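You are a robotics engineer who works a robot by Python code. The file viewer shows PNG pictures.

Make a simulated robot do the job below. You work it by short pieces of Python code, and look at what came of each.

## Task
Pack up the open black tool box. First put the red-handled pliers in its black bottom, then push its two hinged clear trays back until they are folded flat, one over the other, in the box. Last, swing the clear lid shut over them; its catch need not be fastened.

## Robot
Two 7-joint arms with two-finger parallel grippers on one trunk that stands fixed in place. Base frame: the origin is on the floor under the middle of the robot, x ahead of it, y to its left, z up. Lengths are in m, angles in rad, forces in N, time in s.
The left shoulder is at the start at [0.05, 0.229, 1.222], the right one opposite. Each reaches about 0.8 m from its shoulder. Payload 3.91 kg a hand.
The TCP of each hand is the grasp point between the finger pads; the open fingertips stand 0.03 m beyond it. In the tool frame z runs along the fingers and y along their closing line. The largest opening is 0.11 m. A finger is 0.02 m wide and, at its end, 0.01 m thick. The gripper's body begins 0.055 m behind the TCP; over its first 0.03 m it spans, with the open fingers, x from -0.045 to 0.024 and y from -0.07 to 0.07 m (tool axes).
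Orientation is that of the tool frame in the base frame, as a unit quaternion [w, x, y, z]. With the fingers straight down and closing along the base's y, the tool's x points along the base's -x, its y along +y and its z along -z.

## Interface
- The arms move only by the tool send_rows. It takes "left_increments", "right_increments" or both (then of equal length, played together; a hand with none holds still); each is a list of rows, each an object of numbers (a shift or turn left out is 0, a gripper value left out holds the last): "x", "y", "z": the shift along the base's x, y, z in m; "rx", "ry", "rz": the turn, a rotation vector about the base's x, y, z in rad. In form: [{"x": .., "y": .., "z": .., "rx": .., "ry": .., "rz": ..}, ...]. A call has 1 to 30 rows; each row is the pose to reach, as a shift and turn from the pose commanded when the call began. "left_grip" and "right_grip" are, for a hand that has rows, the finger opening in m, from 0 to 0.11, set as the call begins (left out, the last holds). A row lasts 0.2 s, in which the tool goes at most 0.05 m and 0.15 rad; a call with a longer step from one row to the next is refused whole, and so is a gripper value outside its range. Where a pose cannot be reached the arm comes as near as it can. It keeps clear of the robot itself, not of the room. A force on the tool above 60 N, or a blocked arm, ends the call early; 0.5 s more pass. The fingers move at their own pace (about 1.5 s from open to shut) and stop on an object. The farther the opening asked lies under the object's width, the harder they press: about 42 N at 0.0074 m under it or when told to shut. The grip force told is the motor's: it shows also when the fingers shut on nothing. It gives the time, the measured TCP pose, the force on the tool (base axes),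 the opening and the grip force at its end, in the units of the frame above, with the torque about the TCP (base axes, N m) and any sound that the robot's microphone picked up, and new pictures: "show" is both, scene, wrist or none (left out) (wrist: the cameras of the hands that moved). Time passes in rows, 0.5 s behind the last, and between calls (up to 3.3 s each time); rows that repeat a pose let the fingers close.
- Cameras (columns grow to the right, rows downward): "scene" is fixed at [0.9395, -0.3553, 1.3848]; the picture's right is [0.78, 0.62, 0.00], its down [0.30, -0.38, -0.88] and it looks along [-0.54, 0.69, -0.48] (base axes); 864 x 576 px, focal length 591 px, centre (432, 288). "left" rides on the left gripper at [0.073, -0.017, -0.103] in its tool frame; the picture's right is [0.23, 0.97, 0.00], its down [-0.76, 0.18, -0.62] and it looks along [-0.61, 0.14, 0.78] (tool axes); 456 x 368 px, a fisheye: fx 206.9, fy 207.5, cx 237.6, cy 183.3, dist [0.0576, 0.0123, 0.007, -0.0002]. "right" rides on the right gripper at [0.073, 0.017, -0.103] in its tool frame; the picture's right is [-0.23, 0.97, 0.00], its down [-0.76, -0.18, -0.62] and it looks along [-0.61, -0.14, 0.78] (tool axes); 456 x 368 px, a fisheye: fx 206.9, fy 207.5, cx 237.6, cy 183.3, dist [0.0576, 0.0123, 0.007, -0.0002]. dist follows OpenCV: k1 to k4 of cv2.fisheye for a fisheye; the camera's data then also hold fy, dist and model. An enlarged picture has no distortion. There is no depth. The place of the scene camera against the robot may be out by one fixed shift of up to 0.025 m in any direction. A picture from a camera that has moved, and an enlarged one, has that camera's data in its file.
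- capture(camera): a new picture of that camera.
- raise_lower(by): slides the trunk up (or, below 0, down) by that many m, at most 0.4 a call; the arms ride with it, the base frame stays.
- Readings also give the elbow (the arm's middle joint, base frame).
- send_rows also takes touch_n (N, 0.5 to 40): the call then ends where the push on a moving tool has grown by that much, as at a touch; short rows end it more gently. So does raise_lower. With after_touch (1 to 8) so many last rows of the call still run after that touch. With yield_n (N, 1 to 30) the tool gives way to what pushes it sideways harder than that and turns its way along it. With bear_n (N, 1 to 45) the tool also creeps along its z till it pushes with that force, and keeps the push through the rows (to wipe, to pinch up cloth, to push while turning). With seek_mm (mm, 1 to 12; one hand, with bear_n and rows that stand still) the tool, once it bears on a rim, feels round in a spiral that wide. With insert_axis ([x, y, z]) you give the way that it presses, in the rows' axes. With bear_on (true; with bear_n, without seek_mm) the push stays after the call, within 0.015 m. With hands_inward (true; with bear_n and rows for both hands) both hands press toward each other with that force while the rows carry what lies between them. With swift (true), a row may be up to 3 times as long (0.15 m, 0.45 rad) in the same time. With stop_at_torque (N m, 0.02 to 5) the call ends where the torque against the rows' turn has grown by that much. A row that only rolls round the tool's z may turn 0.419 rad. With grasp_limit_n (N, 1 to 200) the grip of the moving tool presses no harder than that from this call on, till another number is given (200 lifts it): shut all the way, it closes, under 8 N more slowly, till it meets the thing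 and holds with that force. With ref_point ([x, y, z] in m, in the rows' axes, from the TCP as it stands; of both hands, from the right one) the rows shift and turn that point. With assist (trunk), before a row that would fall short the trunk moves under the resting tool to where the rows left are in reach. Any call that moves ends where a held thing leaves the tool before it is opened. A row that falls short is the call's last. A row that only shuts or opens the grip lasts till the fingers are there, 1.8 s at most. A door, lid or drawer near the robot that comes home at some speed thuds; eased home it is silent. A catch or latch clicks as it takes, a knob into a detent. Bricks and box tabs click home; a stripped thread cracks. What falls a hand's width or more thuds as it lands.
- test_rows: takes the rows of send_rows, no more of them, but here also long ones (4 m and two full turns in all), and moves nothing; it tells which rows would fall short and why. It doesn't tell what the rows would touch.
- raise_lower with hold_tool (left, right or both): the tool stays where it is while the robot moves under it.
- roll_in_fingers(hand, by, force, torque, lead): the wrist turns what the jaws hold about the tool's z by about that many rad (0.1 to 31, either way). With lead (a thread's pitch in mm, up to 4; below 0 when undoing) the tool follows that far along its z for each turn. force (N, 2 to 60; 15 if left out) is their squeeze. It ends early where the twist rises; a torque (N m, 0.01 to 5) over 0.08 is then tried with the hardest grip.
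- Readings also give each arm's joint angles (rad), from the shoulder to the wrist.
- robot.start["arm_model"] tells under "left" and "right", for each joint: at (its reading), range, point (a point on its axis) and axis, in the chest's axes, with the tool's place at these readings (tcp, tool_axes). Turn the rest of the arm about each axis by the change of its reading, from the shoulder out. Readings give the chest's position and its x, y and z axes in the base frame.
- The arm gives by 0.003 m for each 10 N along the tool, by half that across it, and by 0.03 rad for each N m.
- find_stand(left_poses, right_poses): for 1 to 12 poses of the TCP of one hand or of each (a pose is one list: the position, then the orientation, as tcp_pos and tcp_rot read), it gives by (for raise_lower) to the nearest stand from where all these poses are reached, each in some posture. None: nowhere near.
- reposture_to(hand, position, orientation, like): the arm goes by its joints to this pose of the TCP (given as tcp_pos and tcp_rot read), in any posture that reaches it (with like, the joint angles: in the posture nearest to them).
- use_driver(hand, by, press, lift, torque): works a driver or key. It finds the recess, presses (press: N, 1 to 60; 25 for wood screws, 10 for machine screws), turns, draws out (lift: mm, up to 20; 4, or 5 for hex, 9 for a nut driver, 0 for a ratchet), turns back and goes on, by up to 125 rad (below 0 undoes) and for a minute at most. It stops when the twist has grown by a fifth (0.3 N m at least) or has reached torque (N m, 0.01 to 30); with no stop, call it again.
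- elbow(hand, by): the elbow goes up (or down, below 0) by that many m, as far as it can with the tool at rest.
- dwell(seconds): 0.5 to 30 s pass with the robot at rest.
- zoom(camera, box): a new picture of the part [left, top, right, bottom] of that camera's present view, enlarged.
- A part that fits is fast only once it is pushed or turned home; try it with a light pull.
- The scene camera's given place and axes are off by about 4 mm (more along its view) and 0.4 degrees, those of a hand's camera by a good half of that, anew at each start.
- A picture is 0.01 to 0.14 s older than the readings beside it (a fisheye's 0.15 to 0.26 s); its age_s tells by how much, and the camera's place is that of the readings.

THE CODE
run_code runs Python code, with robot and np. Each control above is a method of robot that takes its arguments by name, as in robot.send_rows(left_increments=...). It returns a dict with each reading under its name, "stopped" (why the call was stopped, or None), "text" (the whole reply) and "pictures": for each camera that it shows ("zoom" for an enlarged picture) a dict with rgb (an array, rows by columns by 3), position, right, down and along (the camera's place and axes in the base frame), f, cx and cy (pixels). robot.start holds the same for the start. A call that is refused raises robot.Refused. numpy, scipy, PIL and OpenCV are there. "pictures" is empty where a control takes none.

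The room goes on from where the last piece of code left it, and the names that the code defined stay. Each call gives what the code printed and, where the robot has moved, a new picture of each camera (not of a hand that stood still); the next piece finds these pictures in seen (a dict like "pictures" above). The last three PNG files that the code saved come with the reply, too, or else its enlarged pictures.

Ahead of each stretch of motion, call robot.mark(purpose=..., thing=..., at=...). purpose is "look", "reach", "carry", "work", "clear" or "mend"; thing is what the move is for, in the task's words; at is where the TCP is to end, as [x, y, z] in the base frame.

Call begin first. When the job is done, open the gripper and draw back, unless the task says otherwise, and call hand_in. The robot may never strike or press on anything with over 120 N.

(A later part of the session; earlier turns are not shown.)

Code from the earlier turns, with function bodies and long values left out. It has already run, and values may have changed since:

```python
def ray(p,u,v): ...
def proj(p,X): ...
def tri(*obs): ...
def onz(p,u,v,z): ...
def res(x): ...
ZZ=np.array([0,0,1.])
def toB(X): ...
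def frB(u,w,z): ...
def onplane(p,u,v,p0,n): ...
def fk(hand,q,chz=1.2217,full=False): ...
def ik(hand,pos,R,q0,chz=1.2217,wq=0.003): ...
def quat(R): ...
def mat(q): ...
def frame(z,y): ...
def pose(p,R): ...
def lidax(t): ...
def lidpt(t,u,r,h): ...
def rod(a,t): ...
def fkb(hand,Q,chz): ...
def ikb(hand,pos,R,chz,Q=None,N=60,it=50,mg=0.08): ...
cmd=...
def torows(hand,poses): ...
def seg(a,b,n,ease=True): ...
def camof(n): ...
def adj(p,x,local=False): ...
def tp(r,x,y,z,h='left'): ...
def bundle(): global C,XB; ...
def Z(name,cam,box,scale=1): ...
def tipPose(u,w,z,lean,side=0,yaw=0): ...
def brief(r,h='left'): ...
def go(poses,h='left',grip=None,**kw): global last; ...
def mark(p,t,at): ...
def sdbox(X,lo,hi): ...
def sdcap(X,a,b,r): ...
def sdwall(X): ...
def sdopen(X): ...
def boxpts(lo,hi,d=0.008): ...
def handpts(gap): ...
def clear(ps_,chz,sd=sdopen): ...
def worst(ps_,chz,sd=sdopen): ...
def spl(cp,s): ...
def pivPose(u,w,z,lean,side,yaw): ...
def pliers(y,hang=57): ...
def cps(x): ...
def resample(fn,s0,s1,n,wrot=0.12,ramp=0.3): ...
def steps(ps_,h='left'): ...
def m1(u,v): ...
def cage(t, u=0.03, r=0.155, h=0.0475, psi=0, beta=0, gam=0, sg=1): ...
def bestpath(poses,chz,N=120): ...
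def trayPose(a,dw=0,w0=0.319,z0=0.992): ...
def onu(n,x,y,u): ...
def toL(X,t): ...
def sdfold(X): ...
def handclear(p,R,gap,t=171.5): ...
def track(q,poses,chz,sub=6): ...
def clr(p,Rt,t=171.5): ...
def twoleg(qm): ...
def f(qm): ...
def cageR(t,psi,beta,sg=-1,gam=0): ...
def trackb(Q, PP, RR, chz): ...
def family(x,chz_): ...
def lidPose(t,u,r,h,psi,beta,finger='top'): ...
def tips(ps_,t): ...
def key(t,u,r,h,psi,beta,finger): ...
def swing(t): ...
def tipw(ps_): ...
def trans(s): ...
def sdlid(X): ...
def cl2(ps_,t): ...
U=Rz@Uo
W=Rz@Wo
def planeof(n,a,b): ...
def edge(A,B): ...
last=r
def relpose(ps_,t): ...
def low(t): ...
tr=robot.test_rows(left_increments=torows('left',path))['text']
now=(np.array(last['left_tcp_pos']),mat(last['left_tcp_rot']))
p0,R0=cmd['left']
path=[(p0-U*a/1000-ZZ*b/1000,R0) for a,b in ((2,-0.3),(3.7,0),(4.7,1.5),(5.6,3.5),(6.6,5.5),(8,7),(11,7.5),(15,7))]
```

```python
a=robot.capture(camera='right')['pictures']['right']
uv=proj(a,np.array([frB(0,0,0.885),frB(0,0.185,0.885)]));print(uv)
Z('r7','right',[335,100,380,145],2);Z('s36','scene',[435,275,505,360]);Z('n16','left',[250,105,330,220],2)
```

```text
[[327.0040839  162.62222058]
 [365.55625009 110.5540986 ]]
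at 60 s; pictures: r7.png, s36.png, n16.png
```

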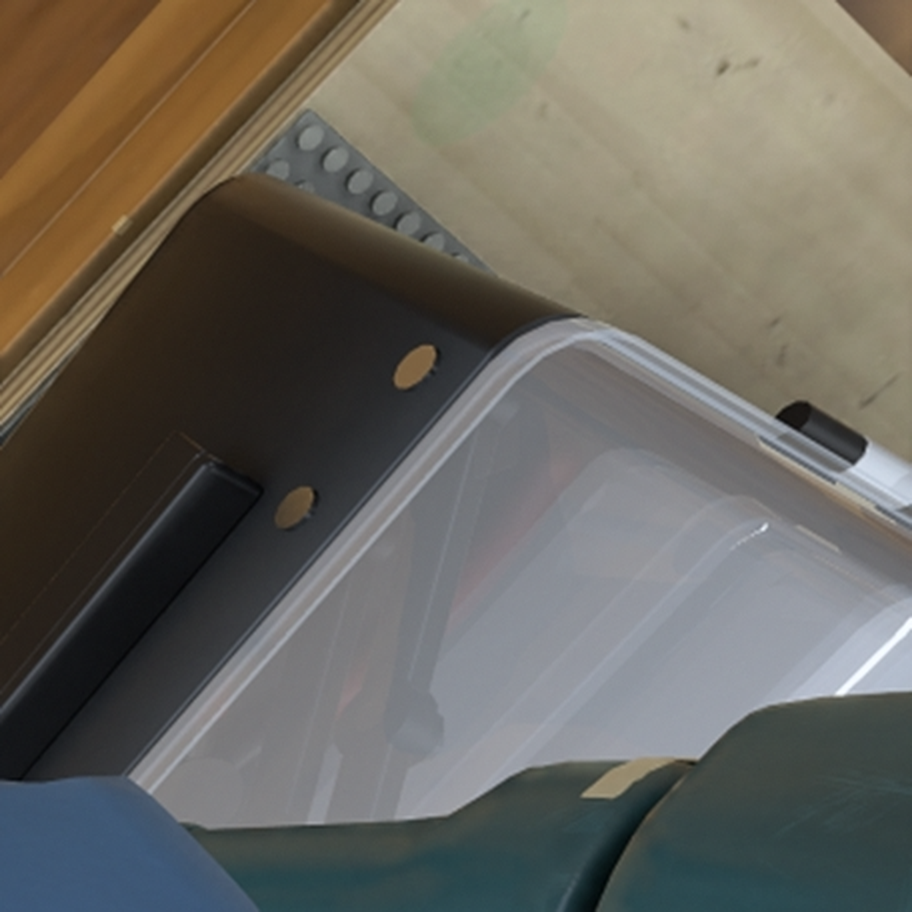

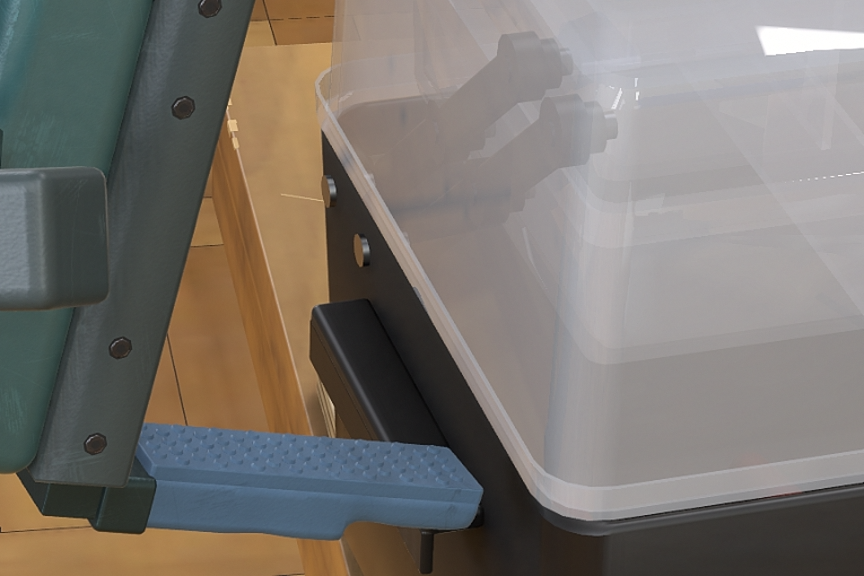

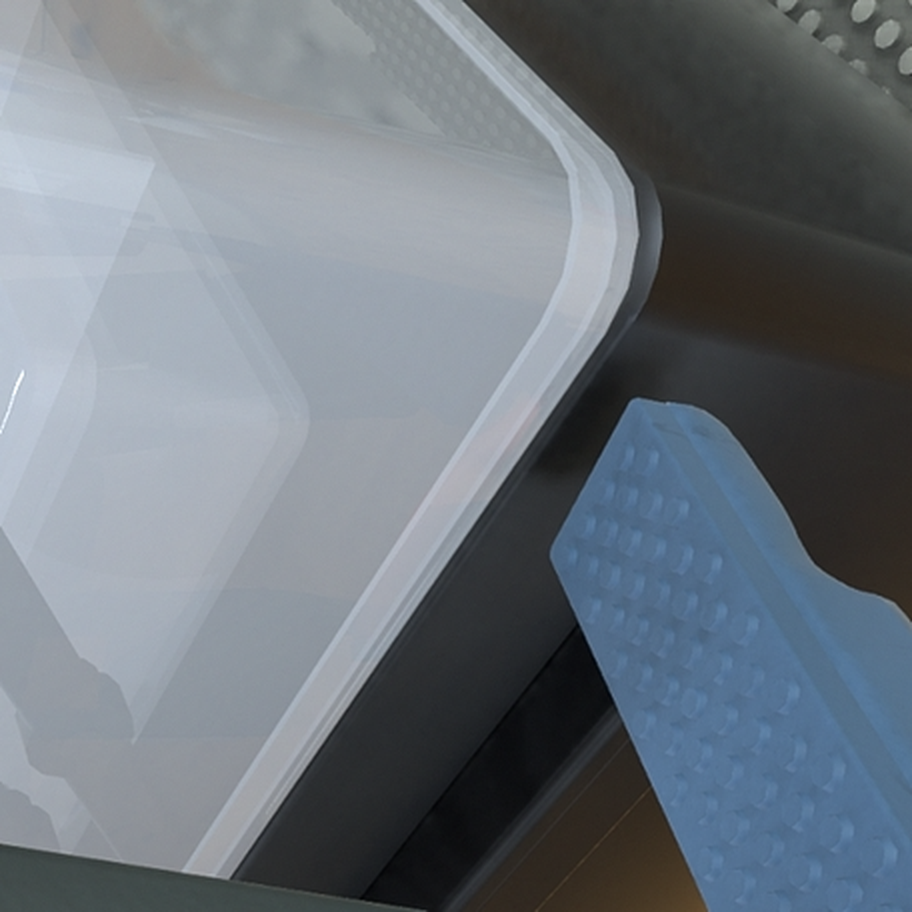

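```python
p0,R0=cmd['left']
end=(p0-0.10*U+0.01*W+0.04*ZZ,R0)
path=seg(cmd['left'],end,6)
tr=robot.test_rows(left_increments=torows('left',path))['text'];print(tr)
if tr.startswith('every'):
    mark('clear','clear lid',end[0])
    r=go(path)
    Z('s37','scene',[410,150,740,420])
```

```text
every row is in reach
t 61.7 stopped None | tip [-0.0978  0.0381  0.983 ] F [0.2, 0.6, 0.7] T [0.02, -0.03, -0.01] gap 0.1101 gf 0.0
   q [1.812, -0.03, -2.325, 1.712, -1.998, 1.95, 1.216] elbow [0.3529, 0.2039, 1.25] chest [0.0001, -0.0003, 1.1895]
   >> left joints allow a turn about the tool's z of: [4.189, -1.745]
at 62 s; pictures: scene, left, s37.png
```

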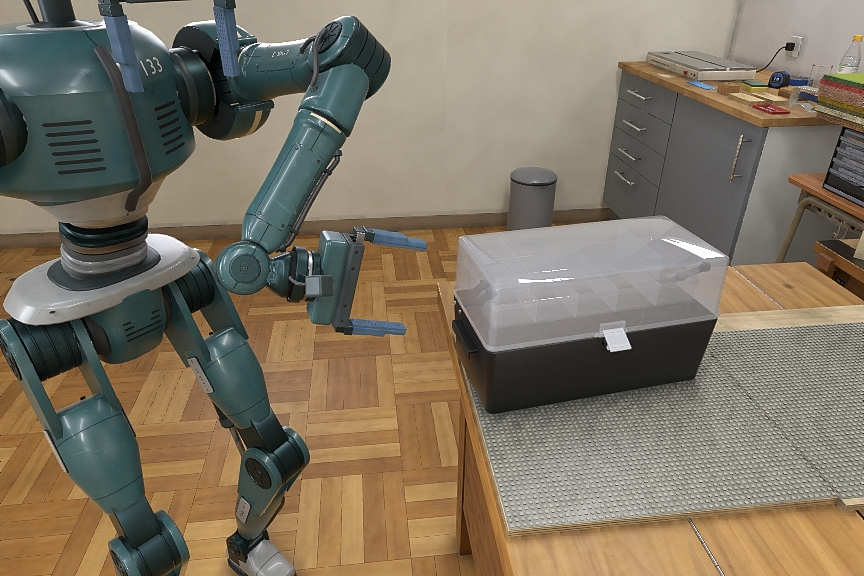

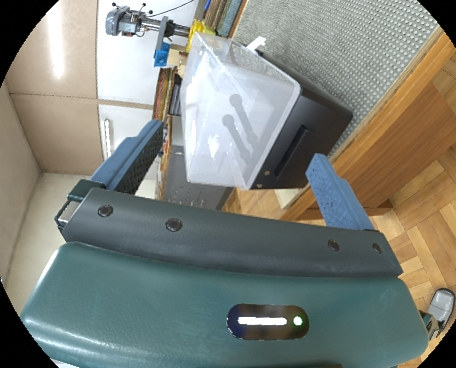

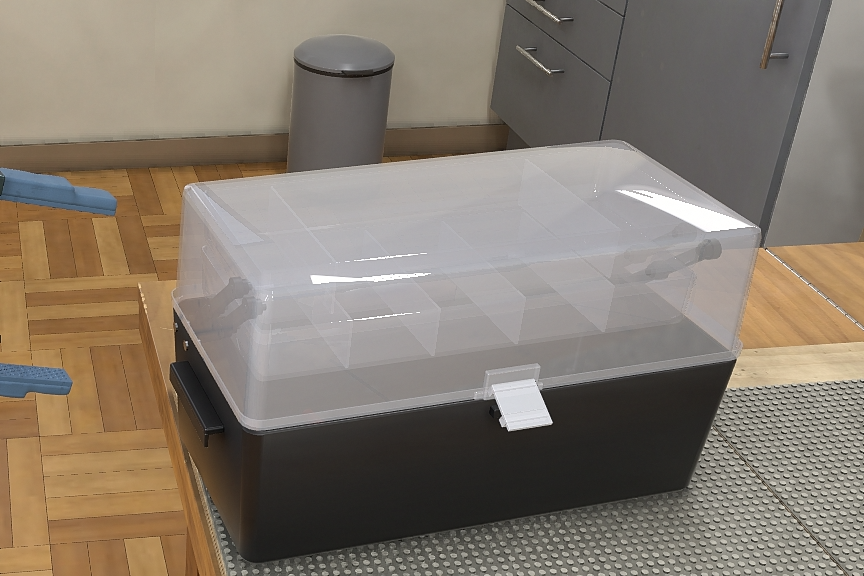

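Request:
hand_in()

```text
Handed in.
```

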